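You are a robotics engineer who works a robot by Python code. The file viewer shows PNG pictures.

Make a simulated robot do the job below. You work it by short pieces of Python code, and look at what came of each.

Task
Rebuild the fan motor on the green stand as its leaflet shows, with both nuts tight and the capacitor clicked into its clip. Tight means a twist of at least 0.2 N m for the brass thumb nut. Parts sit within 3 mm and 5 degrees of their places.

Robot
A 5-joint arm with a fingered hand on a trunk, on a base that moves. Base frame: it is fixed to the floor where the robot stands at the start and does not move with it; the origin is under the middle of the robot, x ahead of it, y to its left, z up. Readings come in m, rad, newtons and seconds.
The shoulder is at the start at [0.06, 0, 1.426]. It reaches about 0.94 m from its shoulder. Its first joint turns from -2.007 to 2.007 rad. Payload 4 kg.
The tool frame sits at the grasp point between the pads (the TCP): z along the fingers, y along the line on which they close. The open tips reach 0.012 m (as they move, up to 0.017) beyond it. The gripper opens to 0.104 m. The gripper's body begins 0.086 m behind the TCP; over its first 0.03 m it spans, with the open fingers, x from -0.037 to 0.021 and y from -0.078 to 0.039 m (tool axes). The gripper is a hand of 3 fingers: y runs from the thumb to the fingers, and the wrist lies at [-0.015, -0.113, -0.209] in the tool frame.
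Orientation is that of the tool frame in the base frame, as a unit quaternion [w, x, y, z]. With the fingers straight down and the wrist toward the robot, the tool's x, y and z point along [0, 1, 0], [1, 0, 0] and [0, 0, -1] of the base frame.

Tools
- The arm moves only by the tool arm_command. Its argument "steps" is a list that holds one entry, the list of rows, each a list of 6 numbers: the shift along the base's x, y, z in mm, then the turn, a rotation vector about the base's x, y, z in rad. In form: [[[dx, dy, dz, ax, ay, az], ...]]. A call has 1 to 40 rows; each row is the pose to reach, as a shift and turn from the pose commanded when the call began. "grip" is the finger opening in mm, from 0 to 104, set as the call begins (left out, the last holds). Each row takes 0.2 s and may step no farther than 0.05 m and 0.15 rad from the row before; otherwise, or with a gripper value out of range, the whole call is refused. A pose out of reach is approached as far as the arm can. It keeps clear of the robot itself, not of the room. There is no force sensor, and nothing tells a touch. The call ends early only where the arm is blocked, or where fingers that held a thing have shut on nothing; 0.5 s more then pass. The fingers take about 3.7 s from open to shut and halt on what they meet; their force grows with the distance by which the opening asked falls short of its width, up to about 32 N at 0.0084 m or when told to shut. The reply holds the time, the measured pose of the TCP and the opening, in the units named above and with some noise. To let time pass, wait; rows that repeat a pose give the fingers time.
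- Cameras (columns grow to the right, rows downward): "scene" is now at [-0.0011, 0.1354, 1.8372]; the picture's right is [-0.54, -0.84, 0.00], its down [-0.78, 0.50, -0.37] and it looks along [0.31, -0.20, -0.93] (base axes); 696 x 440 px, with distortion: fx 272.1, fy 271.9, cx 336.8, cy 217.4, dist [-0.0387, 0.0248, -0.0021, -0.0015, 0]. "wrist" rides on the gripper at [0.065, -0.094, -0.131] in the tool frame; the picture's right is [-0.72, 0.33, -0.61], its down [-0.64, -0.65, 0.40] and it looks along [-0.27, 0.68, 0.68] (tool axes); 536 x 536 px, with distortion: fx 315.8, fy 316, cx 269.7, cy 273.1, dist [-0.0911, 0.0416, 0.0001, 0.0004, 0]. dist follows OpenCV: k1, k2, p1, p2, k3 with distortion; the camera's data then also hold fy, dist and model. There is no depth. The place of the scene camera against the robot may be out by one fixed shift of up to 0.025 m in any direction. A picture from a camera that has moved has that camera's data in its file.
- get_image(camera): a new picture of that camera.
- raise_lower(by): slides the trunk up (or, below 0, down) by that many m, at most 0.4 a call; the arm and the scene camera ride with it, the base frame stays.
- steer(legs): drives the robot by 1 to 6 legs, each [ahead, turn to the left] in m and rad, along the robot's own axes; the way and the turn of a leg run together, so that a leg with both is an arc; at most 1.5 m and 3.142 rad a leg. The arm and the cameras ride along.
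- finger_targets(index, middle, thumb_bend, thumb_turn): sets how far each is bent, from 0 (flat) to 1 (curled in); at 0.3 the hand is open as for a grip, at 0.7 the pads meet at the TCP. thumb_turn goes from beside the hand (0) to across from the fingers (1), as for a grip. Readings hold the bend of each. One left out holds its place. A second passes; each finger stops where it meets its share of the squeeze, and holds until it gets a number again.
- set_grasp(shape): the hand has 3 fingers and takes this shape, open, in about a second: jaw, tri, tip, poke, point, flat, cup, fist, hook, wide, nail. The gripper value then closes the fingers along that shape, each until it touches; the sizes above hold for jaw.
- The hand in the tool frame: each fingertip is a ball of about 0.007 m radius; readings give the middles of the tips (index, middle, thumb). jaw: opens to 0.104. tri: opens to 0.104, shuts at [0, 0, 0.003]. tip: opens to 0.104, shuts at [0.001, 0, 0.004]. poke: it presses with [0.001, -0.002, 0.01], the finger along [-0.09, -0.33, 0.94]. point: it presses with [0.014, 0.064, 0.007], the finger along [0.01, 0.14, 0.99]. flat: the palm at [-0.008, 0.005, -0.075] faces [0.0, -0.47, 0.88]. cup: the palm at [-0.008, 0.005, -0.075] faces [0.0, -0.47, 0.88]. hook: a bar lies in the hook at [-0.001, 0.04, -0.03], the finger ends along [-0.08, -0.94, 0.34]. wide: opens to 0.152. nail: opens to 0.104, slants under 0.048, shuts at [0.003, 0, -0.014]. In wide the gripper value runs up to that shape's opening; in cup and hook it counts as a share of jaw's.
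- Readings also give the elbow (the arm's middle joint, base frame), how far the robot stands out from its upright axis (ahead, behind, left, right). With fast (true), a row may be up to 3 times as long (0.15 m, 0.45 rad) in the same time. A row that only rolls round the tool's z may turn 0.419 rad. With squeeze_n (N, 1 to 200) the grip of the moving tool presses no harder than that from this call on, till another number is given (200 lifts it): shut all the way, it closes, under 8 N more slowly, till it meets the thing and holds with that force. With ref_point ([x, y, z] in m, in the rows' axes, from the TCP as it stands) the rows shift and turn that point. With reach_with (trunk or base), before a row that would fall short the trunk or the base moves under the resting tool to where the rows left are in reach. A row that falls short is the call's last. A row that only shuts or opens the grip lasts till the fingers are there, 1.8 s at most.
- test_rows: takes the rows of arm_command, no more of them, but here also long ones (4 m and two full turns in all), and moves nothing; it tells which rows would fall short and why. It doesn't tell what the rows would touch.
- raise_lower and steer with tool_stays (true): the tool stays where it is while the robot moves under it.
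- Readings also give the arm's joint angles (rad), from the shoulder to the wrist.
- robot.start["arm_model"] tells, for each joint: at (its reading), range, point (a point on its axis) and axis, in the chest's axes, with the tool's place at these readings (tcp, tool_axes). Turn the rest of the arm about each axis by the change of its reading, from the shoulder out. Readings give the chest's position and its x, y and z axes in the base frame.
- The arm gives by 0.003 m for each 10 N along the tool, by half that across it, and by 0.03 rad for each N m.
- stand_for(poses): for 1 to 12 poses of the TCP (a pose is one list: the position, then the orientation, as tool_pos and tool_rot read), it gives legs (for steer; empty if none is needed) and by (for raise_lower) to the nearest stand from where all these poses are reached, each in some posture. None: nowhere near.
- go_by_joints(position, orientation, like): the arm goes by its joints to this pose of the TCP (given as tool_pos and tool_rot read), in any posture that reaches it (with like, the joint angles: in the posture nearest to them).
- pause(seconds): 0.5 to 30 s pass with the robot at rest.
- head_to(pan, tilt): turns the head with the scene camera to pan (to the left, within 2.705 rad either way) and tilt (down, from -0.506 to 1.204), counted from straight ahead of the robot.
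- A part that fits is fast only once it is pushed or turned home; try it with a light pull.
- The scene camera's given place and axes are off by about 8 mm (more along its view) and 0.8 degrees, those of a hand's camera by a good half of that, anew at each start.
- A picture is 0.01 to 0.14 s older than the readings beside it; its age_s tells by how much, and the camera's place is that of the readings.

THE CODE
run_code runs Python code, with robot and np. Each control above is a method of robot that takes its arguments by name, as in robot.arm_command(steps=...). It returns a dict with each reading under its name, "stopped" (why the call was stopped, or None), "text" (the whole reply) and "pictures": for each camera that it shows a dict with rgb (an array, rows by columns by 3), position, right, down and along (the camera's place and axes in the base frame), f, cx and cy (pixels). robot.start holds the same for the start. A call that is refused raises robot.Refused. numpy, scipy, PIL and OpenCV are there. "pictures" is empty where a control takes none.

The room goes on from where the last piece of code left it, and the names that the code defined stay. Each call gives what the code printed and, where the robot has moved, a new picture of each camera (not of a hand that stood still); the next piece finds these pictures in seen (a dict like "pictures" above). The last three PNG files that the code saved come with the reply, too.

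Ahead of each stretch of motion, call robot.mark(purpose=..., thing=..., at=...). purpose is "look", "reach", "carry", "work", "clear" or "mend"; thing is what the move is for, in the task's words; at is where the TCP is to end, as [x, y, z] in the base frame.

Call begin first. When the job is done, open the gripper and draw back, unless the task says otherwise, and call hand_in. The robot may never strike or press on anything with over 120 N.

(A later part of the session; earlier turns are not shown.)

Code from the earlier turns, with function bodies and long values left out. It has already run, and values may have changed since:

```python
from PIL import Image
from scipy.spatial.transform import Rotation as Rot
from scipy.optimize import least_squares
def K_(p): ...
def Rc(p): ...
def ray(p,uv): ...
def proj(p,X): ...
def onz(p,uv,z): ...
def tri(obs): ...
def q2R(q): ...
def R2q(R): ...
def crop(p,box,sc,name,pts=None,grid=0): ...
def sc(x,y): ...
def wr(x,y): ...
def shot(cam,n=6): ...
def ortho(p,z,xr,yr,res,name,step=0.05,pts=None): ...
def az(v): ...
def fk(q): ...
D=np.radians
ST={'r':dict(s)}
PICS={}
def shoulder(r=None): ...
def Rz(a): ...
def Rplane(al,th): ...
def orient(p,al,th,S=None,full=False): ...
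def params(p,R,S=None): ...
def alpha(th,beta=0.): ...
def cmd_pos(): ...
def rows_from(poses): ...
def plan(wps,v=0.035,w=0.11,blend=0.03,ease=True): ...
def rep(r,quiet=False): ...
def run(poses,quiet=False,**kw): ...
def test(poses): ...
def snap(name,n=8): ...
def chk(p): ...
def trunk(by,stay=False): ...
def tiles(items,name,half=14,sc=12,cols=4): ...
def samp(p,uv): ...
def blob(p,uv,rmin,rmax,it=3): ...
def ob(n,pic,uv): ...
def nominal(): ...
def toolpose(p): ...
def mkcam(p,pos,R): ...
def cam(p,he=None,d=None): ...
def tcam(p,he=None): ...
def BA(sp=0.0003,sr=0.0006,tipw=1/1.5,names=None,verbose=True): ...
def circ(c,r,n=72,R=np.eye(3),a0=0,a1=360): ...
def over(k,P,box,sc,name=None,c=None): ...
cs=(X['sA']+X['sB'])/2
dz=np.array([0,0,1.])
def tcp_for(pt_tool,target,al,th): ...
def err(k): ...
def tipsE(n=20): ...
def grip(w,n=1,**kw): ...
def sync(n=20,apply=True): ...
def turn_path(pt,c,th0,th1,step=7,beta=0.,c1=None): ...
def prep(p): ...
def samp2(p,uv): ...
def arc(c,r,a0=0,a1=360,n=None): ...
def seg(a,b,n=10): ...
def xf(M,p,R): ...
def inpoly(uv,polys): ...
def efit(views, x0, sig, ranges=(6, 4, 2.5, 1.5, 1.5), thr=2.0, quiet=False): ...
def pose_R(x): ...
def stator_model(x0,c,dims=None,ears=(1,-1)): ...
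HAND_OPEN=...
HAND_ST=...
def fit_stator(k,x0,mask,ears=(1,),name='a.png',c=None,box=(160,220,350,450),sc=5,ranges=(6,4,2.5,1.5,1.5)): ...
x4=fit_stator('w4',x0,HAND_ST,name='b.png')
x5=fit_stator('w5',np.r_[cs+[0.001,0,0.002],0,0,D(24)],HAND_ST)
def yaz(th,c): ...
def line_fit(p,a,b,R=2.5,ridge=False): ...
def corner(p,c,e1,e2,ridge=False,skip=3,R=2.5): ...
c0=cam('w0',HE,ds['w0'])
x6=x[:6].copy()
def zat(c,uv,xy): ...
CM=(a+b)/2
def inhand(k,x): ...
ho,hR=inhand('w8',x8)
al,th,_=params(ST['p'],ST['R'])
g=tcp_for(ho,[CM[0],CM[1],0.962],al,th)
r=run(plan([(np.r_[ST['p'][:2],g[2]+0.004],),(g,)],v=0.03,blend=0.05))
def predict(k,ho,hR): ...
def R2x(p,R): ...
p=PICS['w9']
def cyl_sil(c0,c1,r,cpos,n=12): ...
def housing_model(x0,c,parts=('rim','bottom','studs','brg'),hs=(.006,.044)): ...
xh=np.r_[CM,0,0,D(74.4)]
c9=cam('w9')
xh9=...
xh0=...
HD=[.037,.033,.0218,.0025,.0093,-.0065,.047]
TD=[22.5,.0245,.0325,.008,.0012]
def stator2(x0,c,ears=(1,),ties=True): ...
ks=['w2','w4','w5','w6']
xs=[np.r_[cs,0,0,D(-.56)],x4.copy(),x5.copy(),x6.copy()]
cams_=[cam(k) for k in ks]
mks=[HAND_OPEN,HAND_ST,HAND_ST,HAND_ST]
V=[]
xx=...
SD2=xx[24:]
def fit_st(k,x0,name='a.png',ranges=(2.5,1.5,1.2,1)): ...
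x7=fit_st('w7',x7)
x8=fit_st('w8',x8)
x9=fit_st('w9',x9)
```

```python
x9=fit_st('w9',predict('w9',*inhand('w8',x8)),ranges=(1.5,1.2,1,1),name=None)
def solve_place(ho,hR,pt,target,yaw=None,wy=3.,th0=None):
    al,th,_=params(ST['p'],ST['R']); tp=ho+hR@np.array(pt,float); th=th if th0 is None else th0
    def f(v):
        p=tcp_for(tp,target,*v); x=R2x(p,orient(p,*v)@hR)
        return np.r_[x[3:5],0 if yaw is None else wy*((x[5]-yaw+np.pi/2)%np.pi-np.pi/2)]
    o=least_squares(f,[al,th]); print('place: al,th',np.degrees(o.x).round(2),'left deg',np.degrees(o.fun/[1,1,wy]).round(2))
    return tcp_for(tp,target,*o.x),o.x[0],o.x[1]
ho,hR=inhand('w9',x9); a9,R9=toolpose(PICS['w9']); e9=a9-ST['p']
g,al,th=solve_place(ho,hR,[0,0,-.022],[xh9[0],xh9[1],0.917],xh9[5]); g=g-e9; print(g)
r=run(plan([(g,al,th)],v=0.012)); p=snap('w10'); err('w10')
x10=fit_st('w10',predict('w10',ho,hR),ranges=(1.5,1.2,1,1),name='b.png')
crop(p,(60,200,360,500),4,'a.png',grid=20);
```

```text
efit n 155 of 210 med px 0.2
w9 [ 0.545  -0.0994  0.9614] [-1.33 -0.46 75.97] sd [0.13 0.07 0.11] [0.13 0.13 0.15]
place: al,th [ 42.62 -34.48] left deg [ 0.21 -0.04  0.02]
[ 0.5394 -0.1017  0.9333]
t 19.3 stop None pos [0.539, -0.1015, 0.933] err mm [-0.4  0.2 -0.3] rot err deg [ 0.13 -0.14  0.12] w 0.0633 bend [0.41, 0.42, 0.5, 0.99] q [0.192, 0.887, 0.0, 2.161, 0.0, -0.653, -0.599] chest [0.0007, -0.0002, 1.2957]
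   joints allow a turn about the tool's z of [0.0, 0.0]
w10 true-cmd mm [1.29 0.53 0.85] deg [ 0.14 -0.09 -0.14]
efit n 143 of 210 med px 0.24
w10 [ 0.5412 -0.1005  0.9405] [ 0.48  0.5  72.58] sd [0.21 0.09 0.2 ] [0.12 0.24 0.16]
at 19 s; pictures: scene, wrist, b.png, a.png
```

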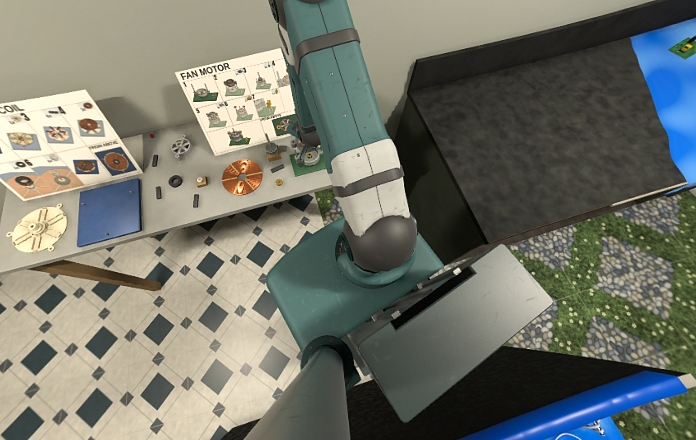

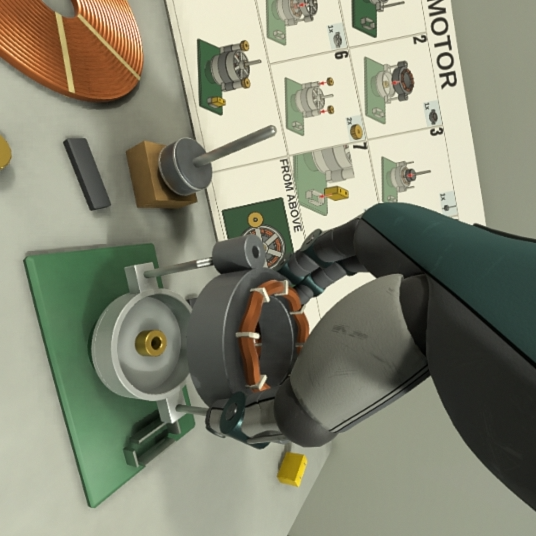

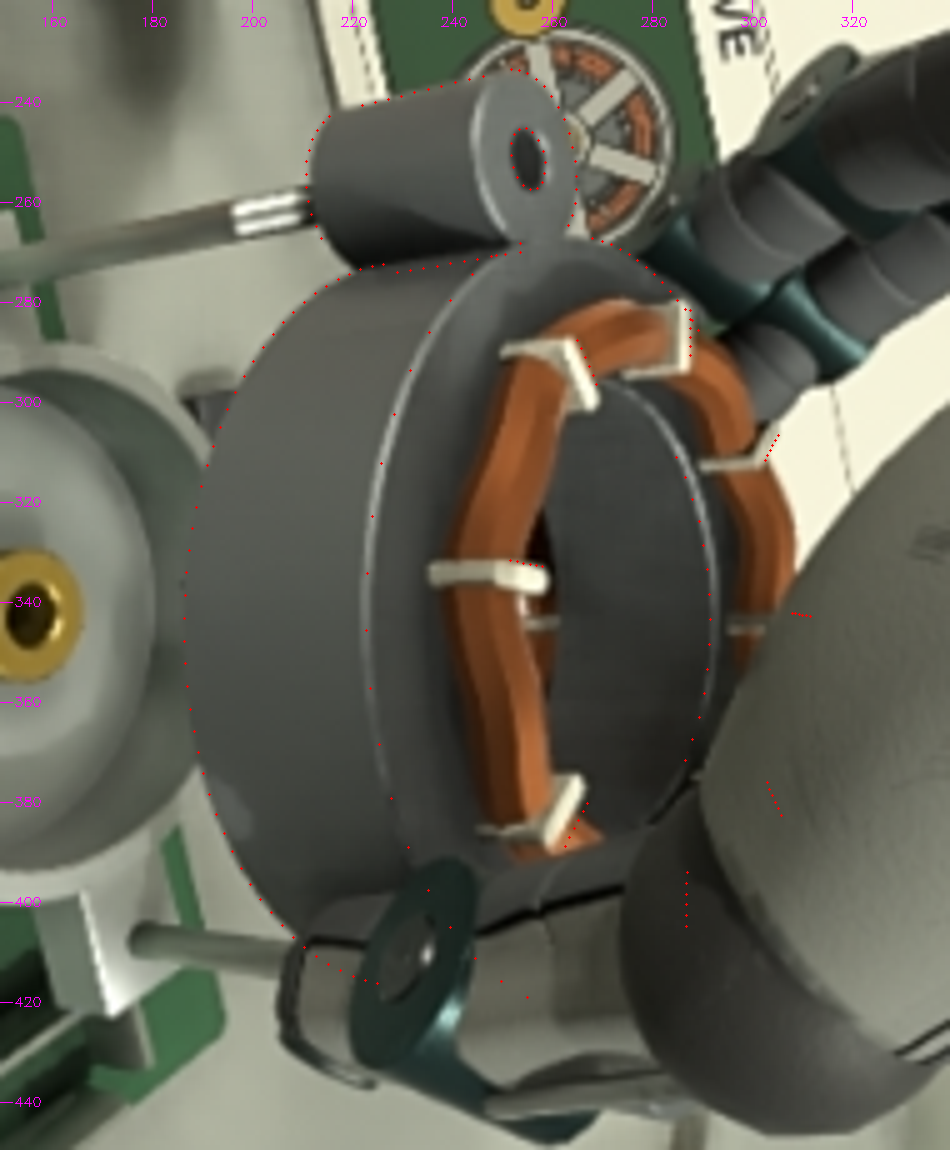

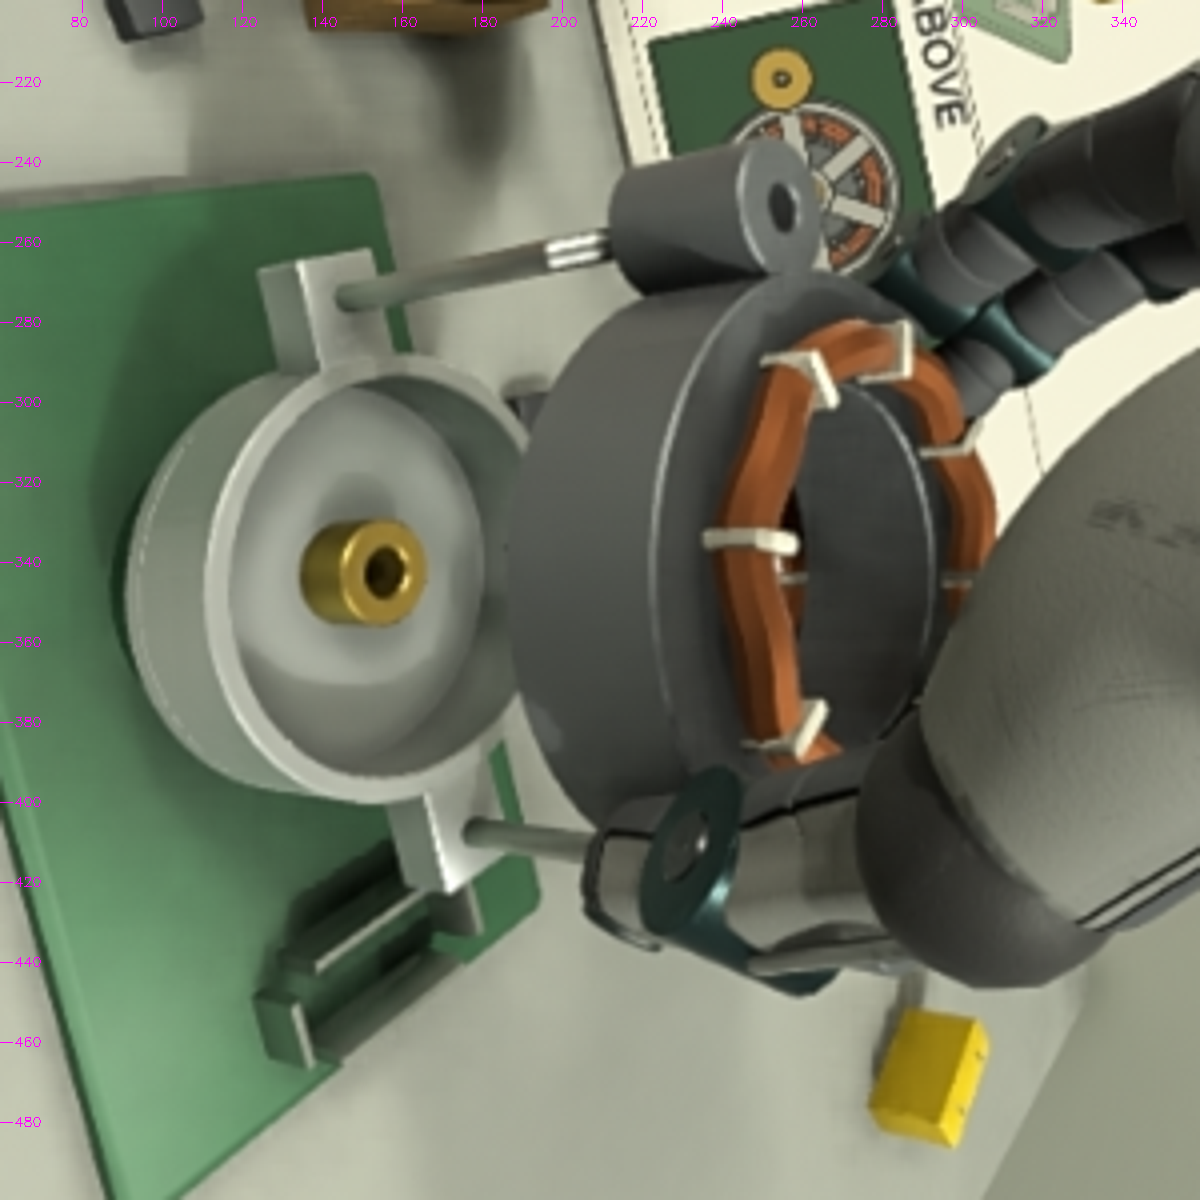

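```python
STATOR_MASK=[[(207,245),(250,230),(310,300),(310,400),(205,410),(183,350),(190,300),(212,275)]]
def fit_h(k,x0,mask,parts=('rim','bottom','studs','brg'),hs=(.006,.044),ranges=(3,2,1.5,1)):
    c=cam(k); fn=housing_model(x0,c,parts,hs); x,sd=efit([(c,fn,mask)],x0[:6],[.002]*3+[.002,.002,.005],ranges=ranges); print('housing',x[:3],np.degrees(x[3:]).round(2),'sd',(sd[:3]*1000).round(2)); return x
def holes(xs,xh,H=.022):
    out=[]
    for e in(1,-1):
        h=xs[:3]+pose_R(xs)@[.047*e,0,-H]; l=pose_R(xh).T@(h-xh[:3]); d=pose_R(xh)@(l-[.047*e,0,l[2]]); out.append(d); print(' hole',e,'off mm',(d[:2]*1000).round(2),'height',round(l[2]*1000,1))
    return np.array(out)
xh10=fit_h('w10',xh9,HAND_ST+STATOR_MASK); x10=fit_st('w10',x10,ranges=(2,1.5,1,1),name=None); holes(x10,xh10); print(r['fingertips'])
print(zat(c9,(188.3,266.5),xh9[:3]+pose_R(xh9)@[.047,0,0]),zat(c9,(169.5,268.7),xh9[:3]+pose_R(xh9)@[.047,0,0]+[-.002,.001,0]))
```

```text
efit n 155 of 198 med px 0.1
housing [ 0.5429 -0.1007  0.852 ] [ 0.18 -0.08 74.06] sd [0.12 0.08 0.24]
efit n 146 of 210 med px 0.18
w10 [ 0.5418 -0.1007  0.9399] [ 0.47 -0.45 72.45] sd [0.13 0.07 0.12] [0.12 0.12 0.15]
 hole 1 off mm [0.39 0.  ] height 66.2
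 hole -1 off mm [-2.14  0.77] height 65.5
[[0.0054, 0.0439, 0.0034], [-0.0109, 0.0429, 0.0043], [0.0009, -0.0412, 0.0032]]
[ 0.5551 -0.055   0.9138] [ 0.5531 -0.0539  0.9003]
at 19 s; pictures: none, as the robot has not moved
```

```python
ho,hR=inhand('w10',x10); a_,R_=toolpose(PICS['w10']); e_=a_-ST['p']
tgt=xh10[:3]+pose_R(xh10)@[.047,0,.0635]
g,al,th=solve_place(ho,hR,[.047,0,-.022],tgt,xh10[5]-D(.5)); g=g-e_; print(g)
r=run(plan([(g,al,th)],v=0.002),grip=0,squeeze_n=16); p=snap('w11'); err('w11'); print(r['fingertips'])
x11=fit_st('w11',predict('w11',ho,hR),ranges=(2.5,2,1.5,1,1),name='b.png'); xh11=fit_h('w11',xh10,HAND_ST+STATOR_MASK); holes(x11,xh11);
```

```text
place: al,th [ 42.33 -35.52] left deg [-0.3   0.06 -0.03]
[ 0.5401 -0.1018  0.9313]
t 20.2 stop None pos [0.5406, -0.1019, 0.9302] err mm [ 0.5 -0.1 -1.1] rot err deg [ 0.03 -0.18 -0.  ] w 0.0653 bend [0.41, 0.42, 0.49, 0.99] q [0.192, 0.895, 0.0, 2.15, 0.0, -0.644, -0.62] chest [0.0006, -0.0002, 1.2957]
   joints allow a turn about the tool's z of [0.0, 0.0]
w11 true-cmd mm [ 0.6   0.63 -0.02] deg [ 0.17 -0.01 -0.02]
[[0.0054, 0.0439, 0.0034], [-0.0109, 0.0429, 0.0043], [0.0009, -0.0412, 0.0032]]
efit n 149 of 210 med px 0.19
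w11 [ 0.5415 -0.1007  0.9373] [ 0.37  0.22 73.39] sd [0.13 0.07 0.12] [0.12 0.13 0.15]
efit n 151 of 198 med px 0.1
housing [ 0.5412 -0.1002  0.8523] [ 0.21 -0.1  74.2 ] sd [0.12 0.07 0.22]
 hole 1 off mm [ 1.   -0.37] height 63.0
 hole -1 off mm [-0.29  0.  ] height 63.0
at 20 s; pictures: scene, wrist, b.png
```

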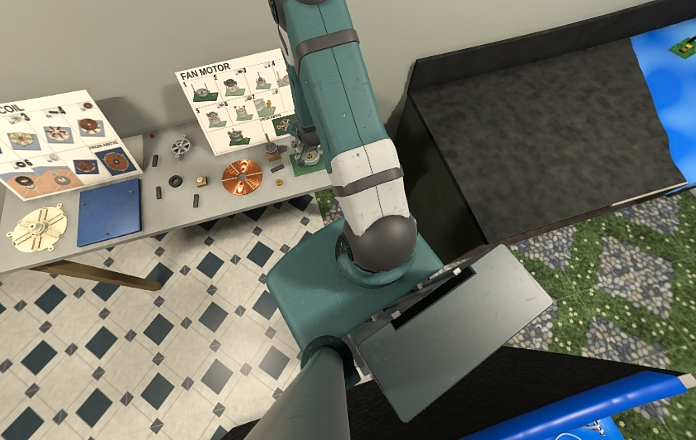

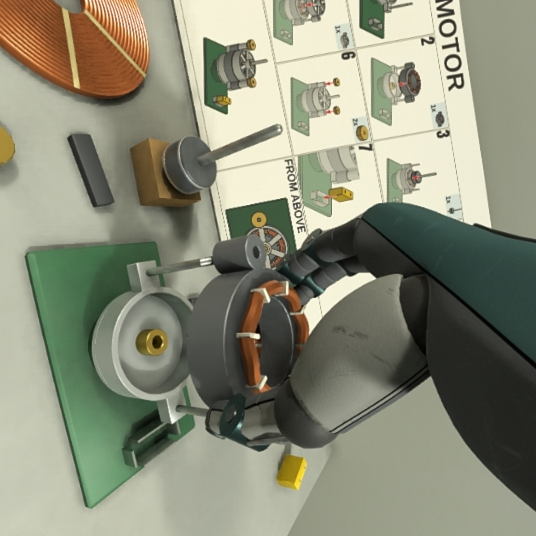

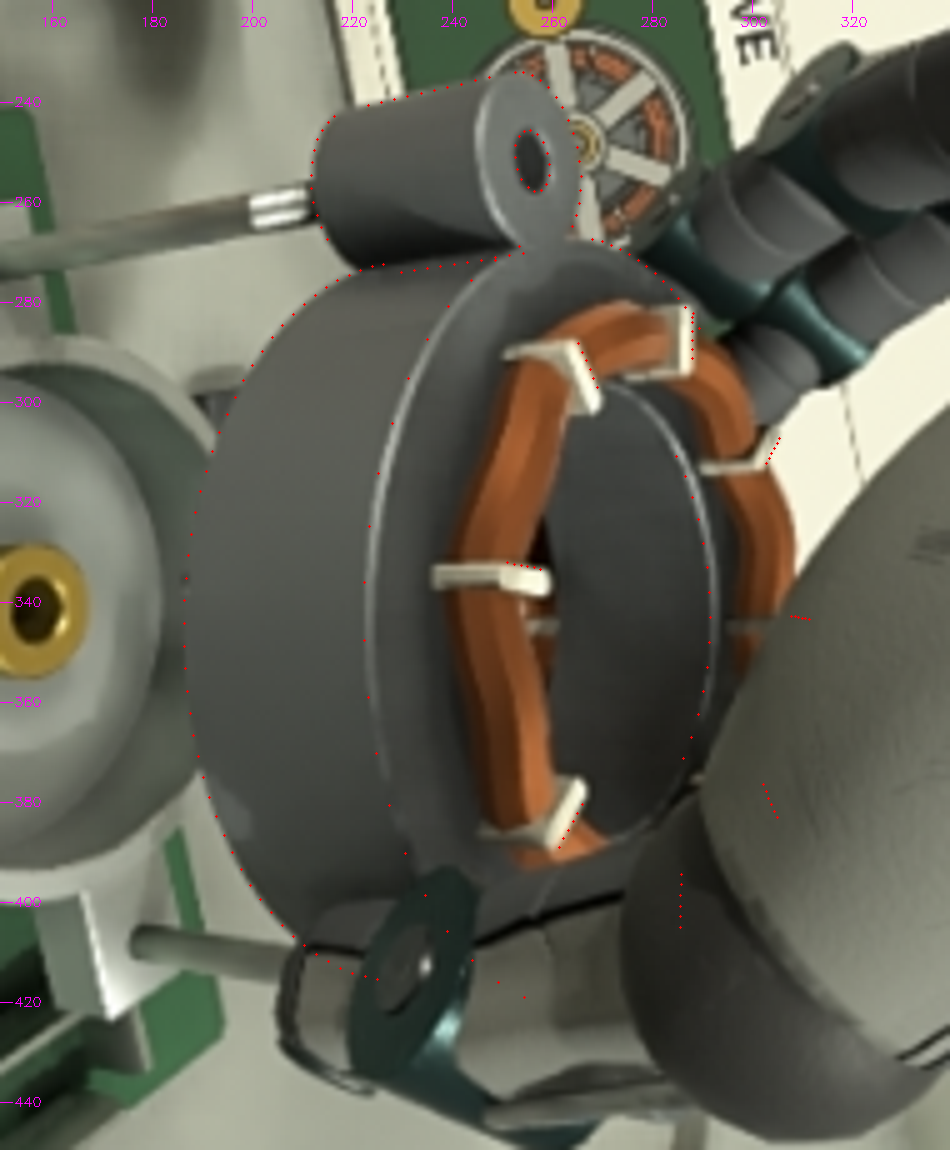

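```python
al,th,_=params(ST['p'],ST['R'])
r=run(plan([(ST['p']+[-.0003,.0001,-.001],al,th-D(.4)),(ST['p']+[-.0003,.0001,-.010],)],v=0.0025,blend=0.001)); p=snap('w12'); err('w12'); print(r['fingertips'])
x12=fit_st('w12',predict('w12',ho,hR),ranges=(2.5,2,1.5,1,1),name='b.png'); xh12=fit_h('w12',xh11,HAND_ST+STATOR_MASK); holes(x12,xh12);
```

```text
t 21.6 stop None pos [0.5404, -0.1013, 0.9208] err mm [ 0.6  0.4 -0.5] rot err deg [ 0.17  0.06 -0.07] w 0.0677 bend [0.42, 0.42, 0.47, 0.99] q [0.19, 0.925, 0.0, 2.135, 0.0, -0.654, -0.625] chest [0.0007, -0.0002, 1.2957]
   joints allow a turn about the tool's z of [0.0, 0.0]
w12 true-cmd mm [ 1.2   0.65 -0.16] deg [ 0.14  0.16 -0.01]
[[0.0054, 0.0439, 0.0034], [-0.0109, 0.0429, 0.0043], [-0.0001, -0.0419, 0.0025]]
efit n 153 of 210 med px 0.17
w12 [ 0.5418 -0.101   0.9274] [-0.69  0.55 74.1 ] sd [0.13 0.07 0.12] [0.12 0.13 0.15]
efit n 140 of 198 med px 0.1
housing [ 0.5418 -0.1008  0.851 ] [ 0.18 -0.12 74.27] sd [0.12 0.08 0.22]
 hole 1 off mm [-0.01 -0.39] height 53.5
 hole -1 off mm [-0.26 -0.3 ] height 55.2
at 22 s; pictures: scene, wrist, b.png
```

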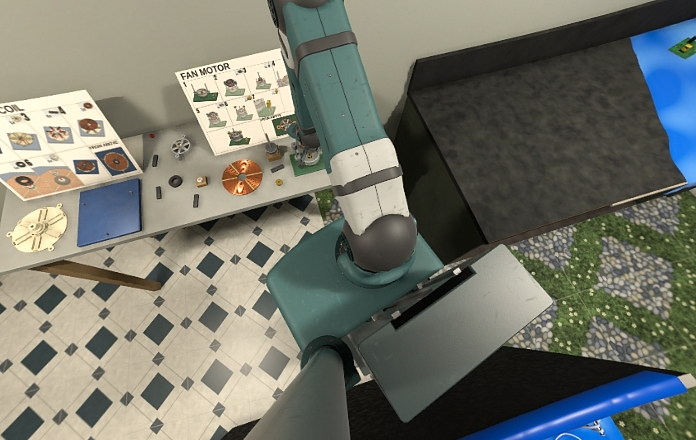

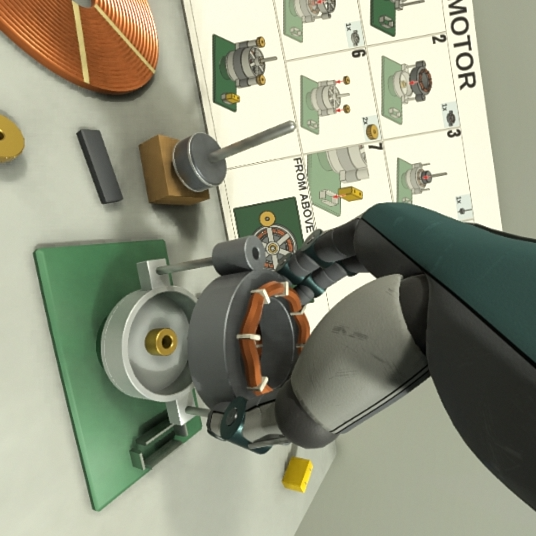

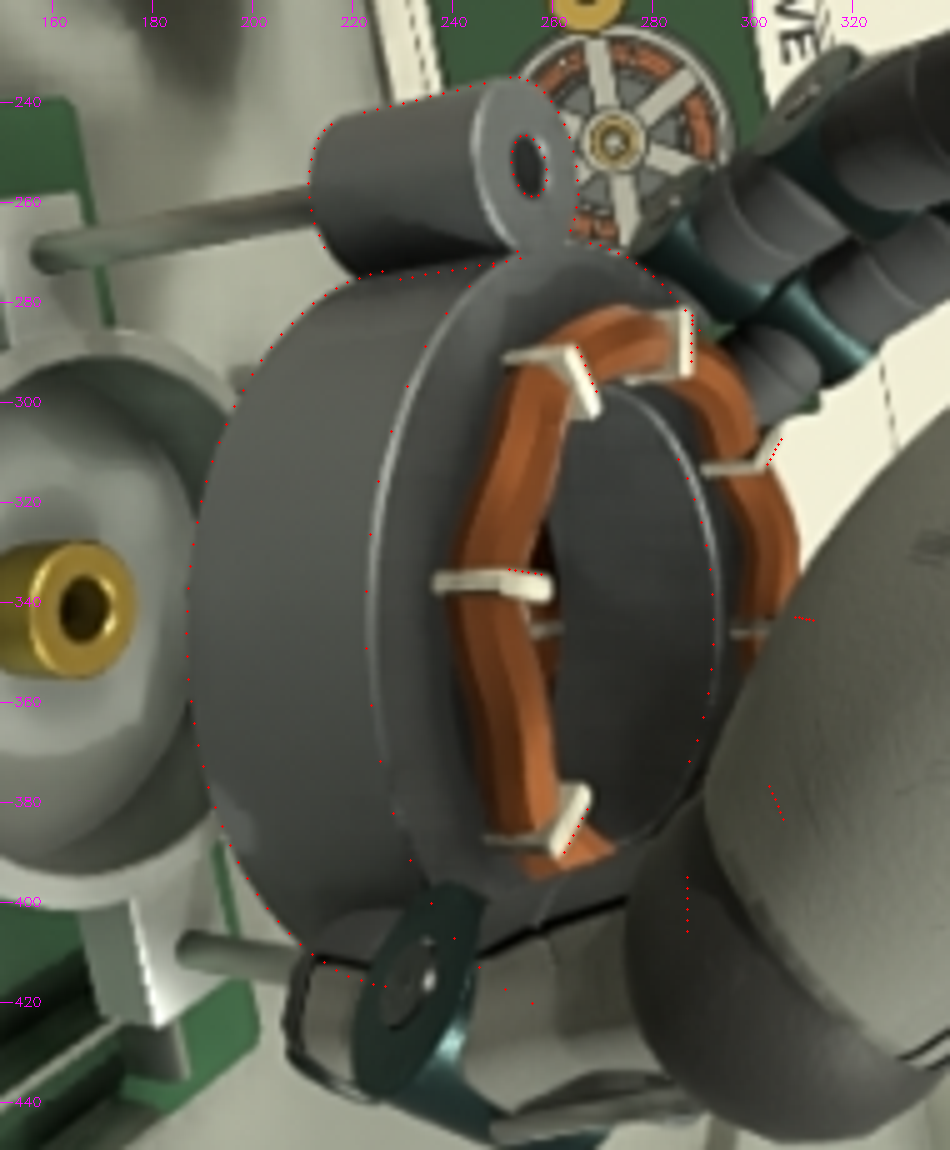

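```python
ho,hR=inhand('w12',x12)
for e in(1,-1):
    t=ho+hR@[.047*e,0,.0396]; print(t,'over palm',(t-[-0.008,0.005,-0.075])@[0,-.47,.88])
r=run(plan([(ST['p']+[0,0.0002,-.044],)],v=0.008)); p=snap('w13'); err('w13'); print(r['fingertips'])
x13=fit_st('w13',predict('w13',ho,hR),ranges=(2.5,2,1.5,1,1),name=None); holes(x13,xh12)
crop(p,(120,180,420,480),4,'a.png',grid=20);
```

```text
[ 0.0186  0.0262 -0.0573] over palm 0.005599654340305138
[-0.0543 -0.0247 -0.027 ] over palm 0.05620450041589478
t 23.5 stop None pos [0.5398, -0.1011, 0.8762] err mm [ 0.   0.4 -1.1] rot err deg [ 0.16  0.08 -0.  ] w 0.0679 bend [0.42, 0.42, 0.47, 0.99] q [0.19, 1.061, 0.0, 2.058, 0.0, -0.714, -0.625] chest [0.0007, -0.0002, 1.2957]
   joints allow a turn about the tool's z of [0.0, 0.0]
w13 true-cmd mm [-0.15  0.22 -0.2 ] deg [ 0.23  0.25 -0.17]
[[0.0054, 0.0439, 0.0034], [-0.0109, 0.0429, 0.0043], [-0.0001, -0.0419, 0.0025]]
efit n 146 of 210 med px 0.18
w13 [ 0.5404 -0.1014  0.8835] [-0.82  0.83 74.27] sd [0.14 0.07 0.12] [0.12 0.13 0.15]
 hole 1 off mm [-1.74 -0.9 ] height 9.5
 hole -1 off mm [-1.71 -0.88] height 11.5
at 24 s; pictures: scene, wrist, a.png
```

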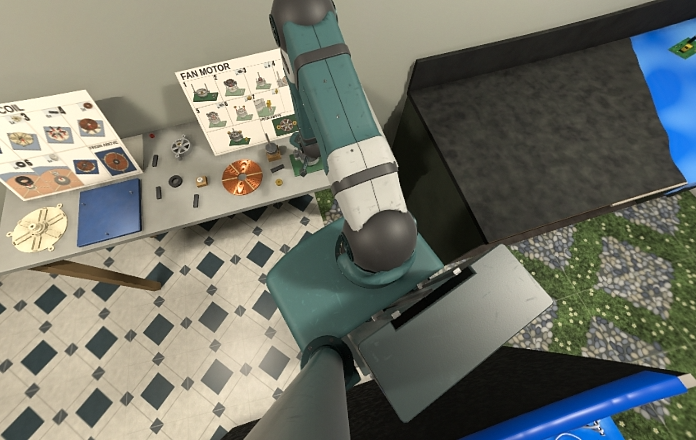

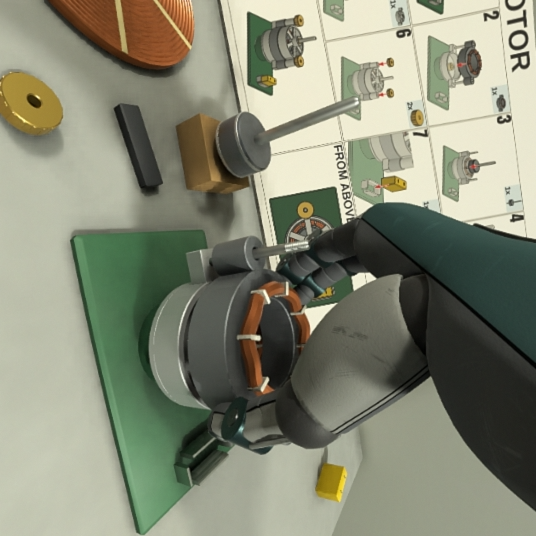

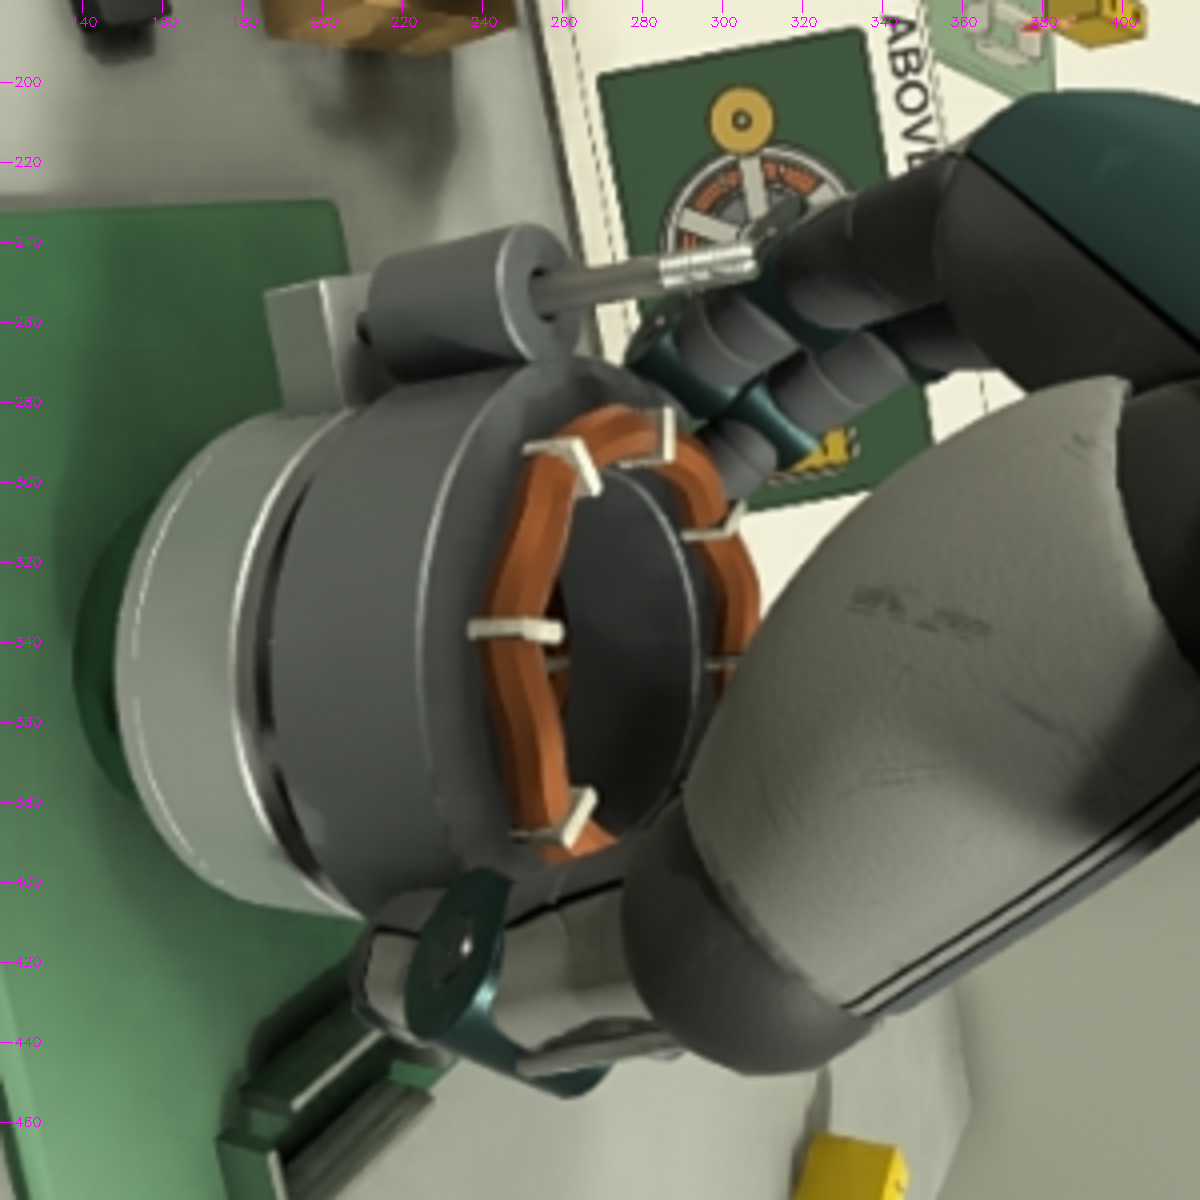

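```python
r=run(plan([(ST['p']+[0.0003,0.0002,-.0112],)],v=0.004)); p=snap('w14'); err('w14'); print(r['fingertips'])
x14=fit_st('w14',predict('w14',ho,hR),ranges=(2.5,2,1.5,1,1),name=None); holes(x14,xh12)
crop(p,(120,180,420,480),3,'a.png',grid=20)
print(tri([(cam('w9'),(251,143.5)),(cam('w13'),(354,103))]),tri([(cam('w9'),(182,170)),(cam('w13'),(258,141))]))
print('nut1',onz(cam('w13'),(34,101),0.8144))
Image.fromarray(np.hstack([crop(PICS['w9'],(105,120,275,230),5,None,grid=20)[:550,:700],crop(PICS['w13'],(170,85,370,195),5,None,grid=20)])).save('b.png')
```

```text
t 24.5 stop None pos [0.54, -0.1011, 0.8683] err mm [-0.1  0.2  2.2] rot err deg [ 0.16  0.08 -0.03] w 0.0679 bend [0.42, 0.42, 0.47, 0.99] q [0.19, 1.087, 0.0, 2.042, 0.0, -0.728, -0.625] chest [0.0002, -0.0001, 1.2958]
   joints allow a turn about the tool's z of [0.0, 0.0]
w14 true-cmd mm [1.42 0.71 1.49] deg [ 0.14 -0.01 -0.04]
[[0.0054, 0.0439, 0.0034], [-0.0109, 0.0429, 0.0043], [-0.0001, -0.0419, 0.0025]]
efit n 145 of 210 med px 0.13
w14 [ 0.5423 -0.1008  0.8741] [-0.06  0.64 74.33] sd [0.13 0.07 0.11] [0.12 0.13 0.15]
 hole 1 off mm [ 0.17 -0.06] height 0.7
 hole -1 off mm [ 0.27 -0.09] height 1.5
(array([0.6456, 0.0057, 0.9287]), [array([0.6, 1.9]), array([-0.5, -2.3])]) (array([0.6505, 0.0065, 0.8525]), [array([0.7, 1.9]), array([-0.7, -2.2])])
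nut1 [0.5198 0.0453 0.8144]
at 25 s; pictures: scene, wrist, a.png, b.png
```

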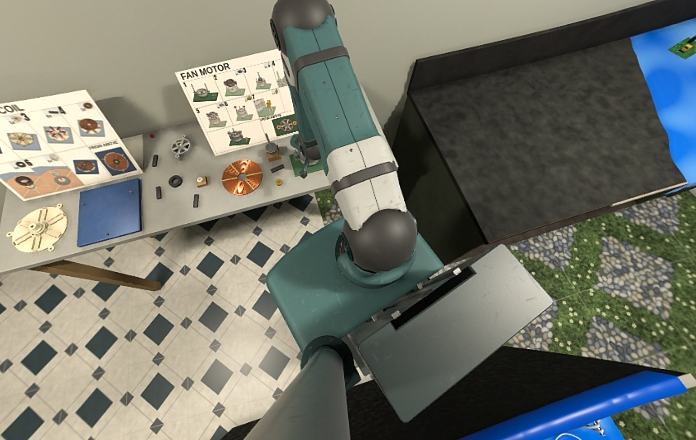

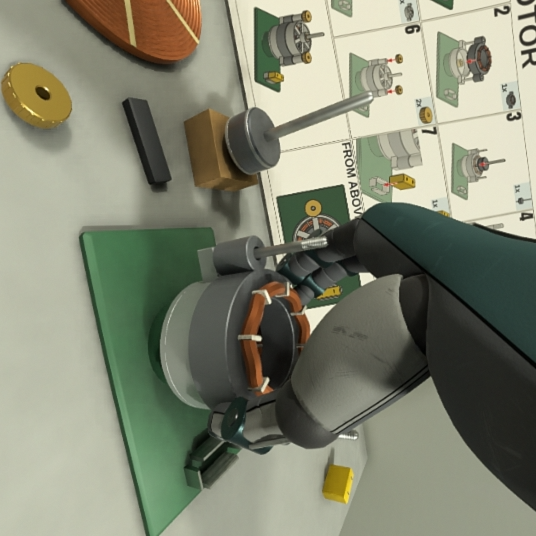

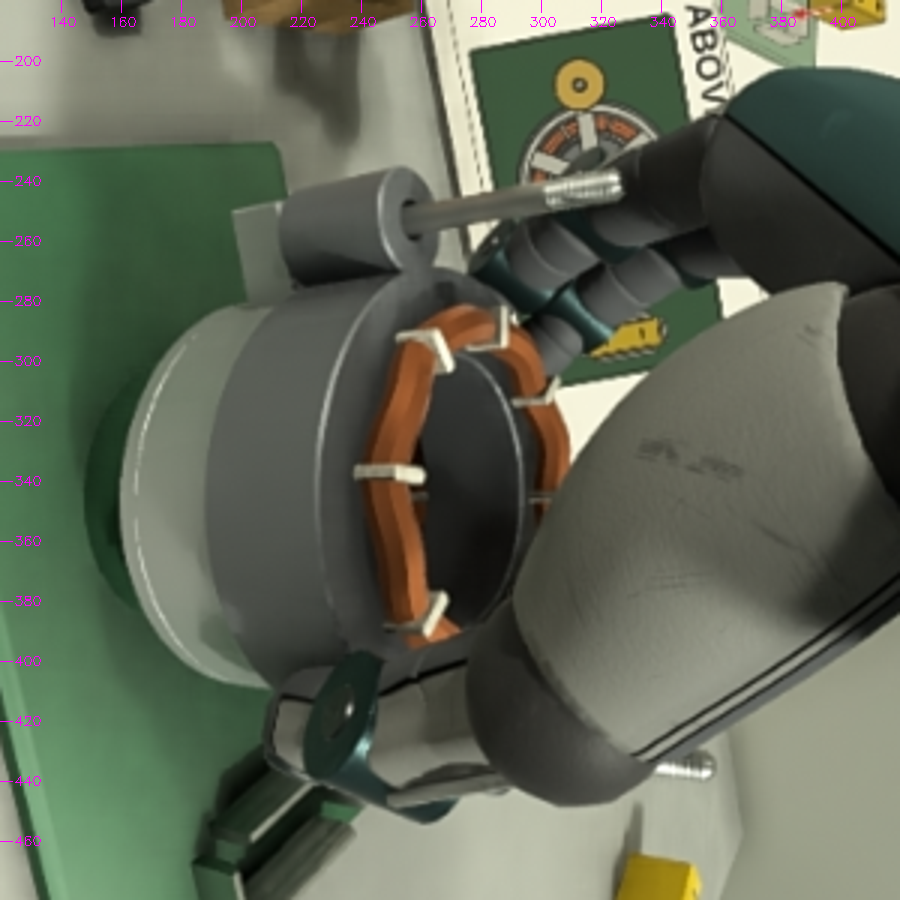

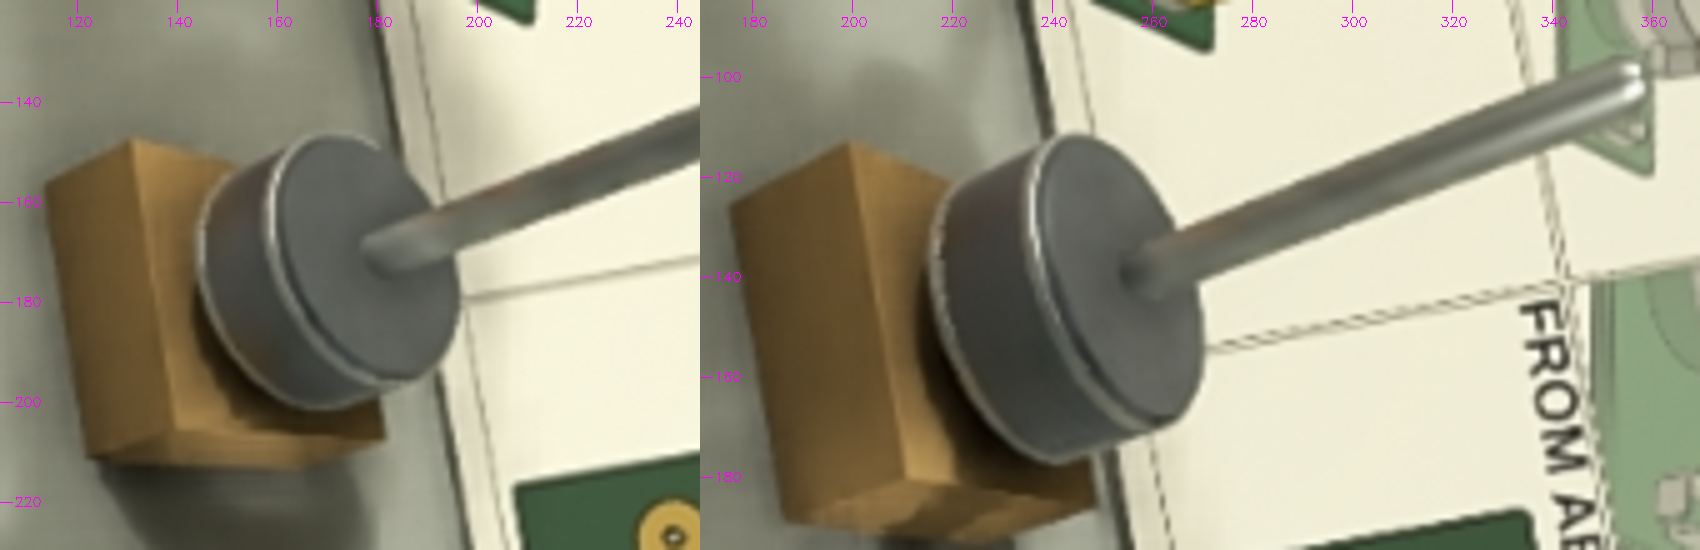

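```python
robot.mark(purpose='clear',thing='stator',at=(ST['p']+[0,0,.085]).tolist())
P=[(ST['p']+[0,0,.0005*i],ST['R']) for i in (1,2,3,4)]
sv=ST['p'].copy(); ST['p']=P[-1][0]; P+=plan([(sv+[0,0,.085],)],v=0.025); ST['p']=sv
r=run(P,grip=98,squeeze_n=16); p=snap('w15')
robot.mark(purpose='reach',thing='rotor',at=[0.648,0.006,0.908])
r=run(plan([([0.640,0.008,0.962],D(37),0.)]),grip=44); p=snap('w16'); err('w16'); print(r['fingertips'])
crop(p,(0,0,536,536),2,'a.png',grid=50);crop(PICS['w15'],(0,0,536,536),2,'b.png',grid=50);
```

```text
t 27.8 stop None pos [0.541, -0.1018, 0.9506] err mm [ 0.9 -0.5 -0.5] rot err deg [-0.    0.06 -0.03] w 0.0958 bend [0.32, 0.32, 0.35, 0.98] q [0.19, 0.834, 0.0, 2.175, 0.0, -0.606, -0.625] chest [0.0002, -0.0001, 1.2957]
   joints allow a turn about the tool's z of [0.0, 0.0]
t 29.9 stop None pos [0.6396, 0.0075, 0.9614] err mm [-0.4 -0.5 -0.6] rot err deg [-0.  -0.  -0.1] w 0.0436 bend [0.53, 0.53, 0.53, 1.0] q [0.014, 0.894, 0.0, 1.829, 0.0, -0.227, 0.0] chest [-0.0001, 0.0005, 1.2952]
   joints allow a turn about the tool's z of [0.0, 0.0]
w16 true-cmd mm [-0.53 -0.49 -0.96] deg [ 0.06  0.17 -0.11]
[[0.0063, 0.0289, 0.0044], [-0.0116, 0.029, 0.0044], [0.0005, -0.0304, 0.0034]]
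at 30 s; pictures: scene, wrist, a.png, b.png
```

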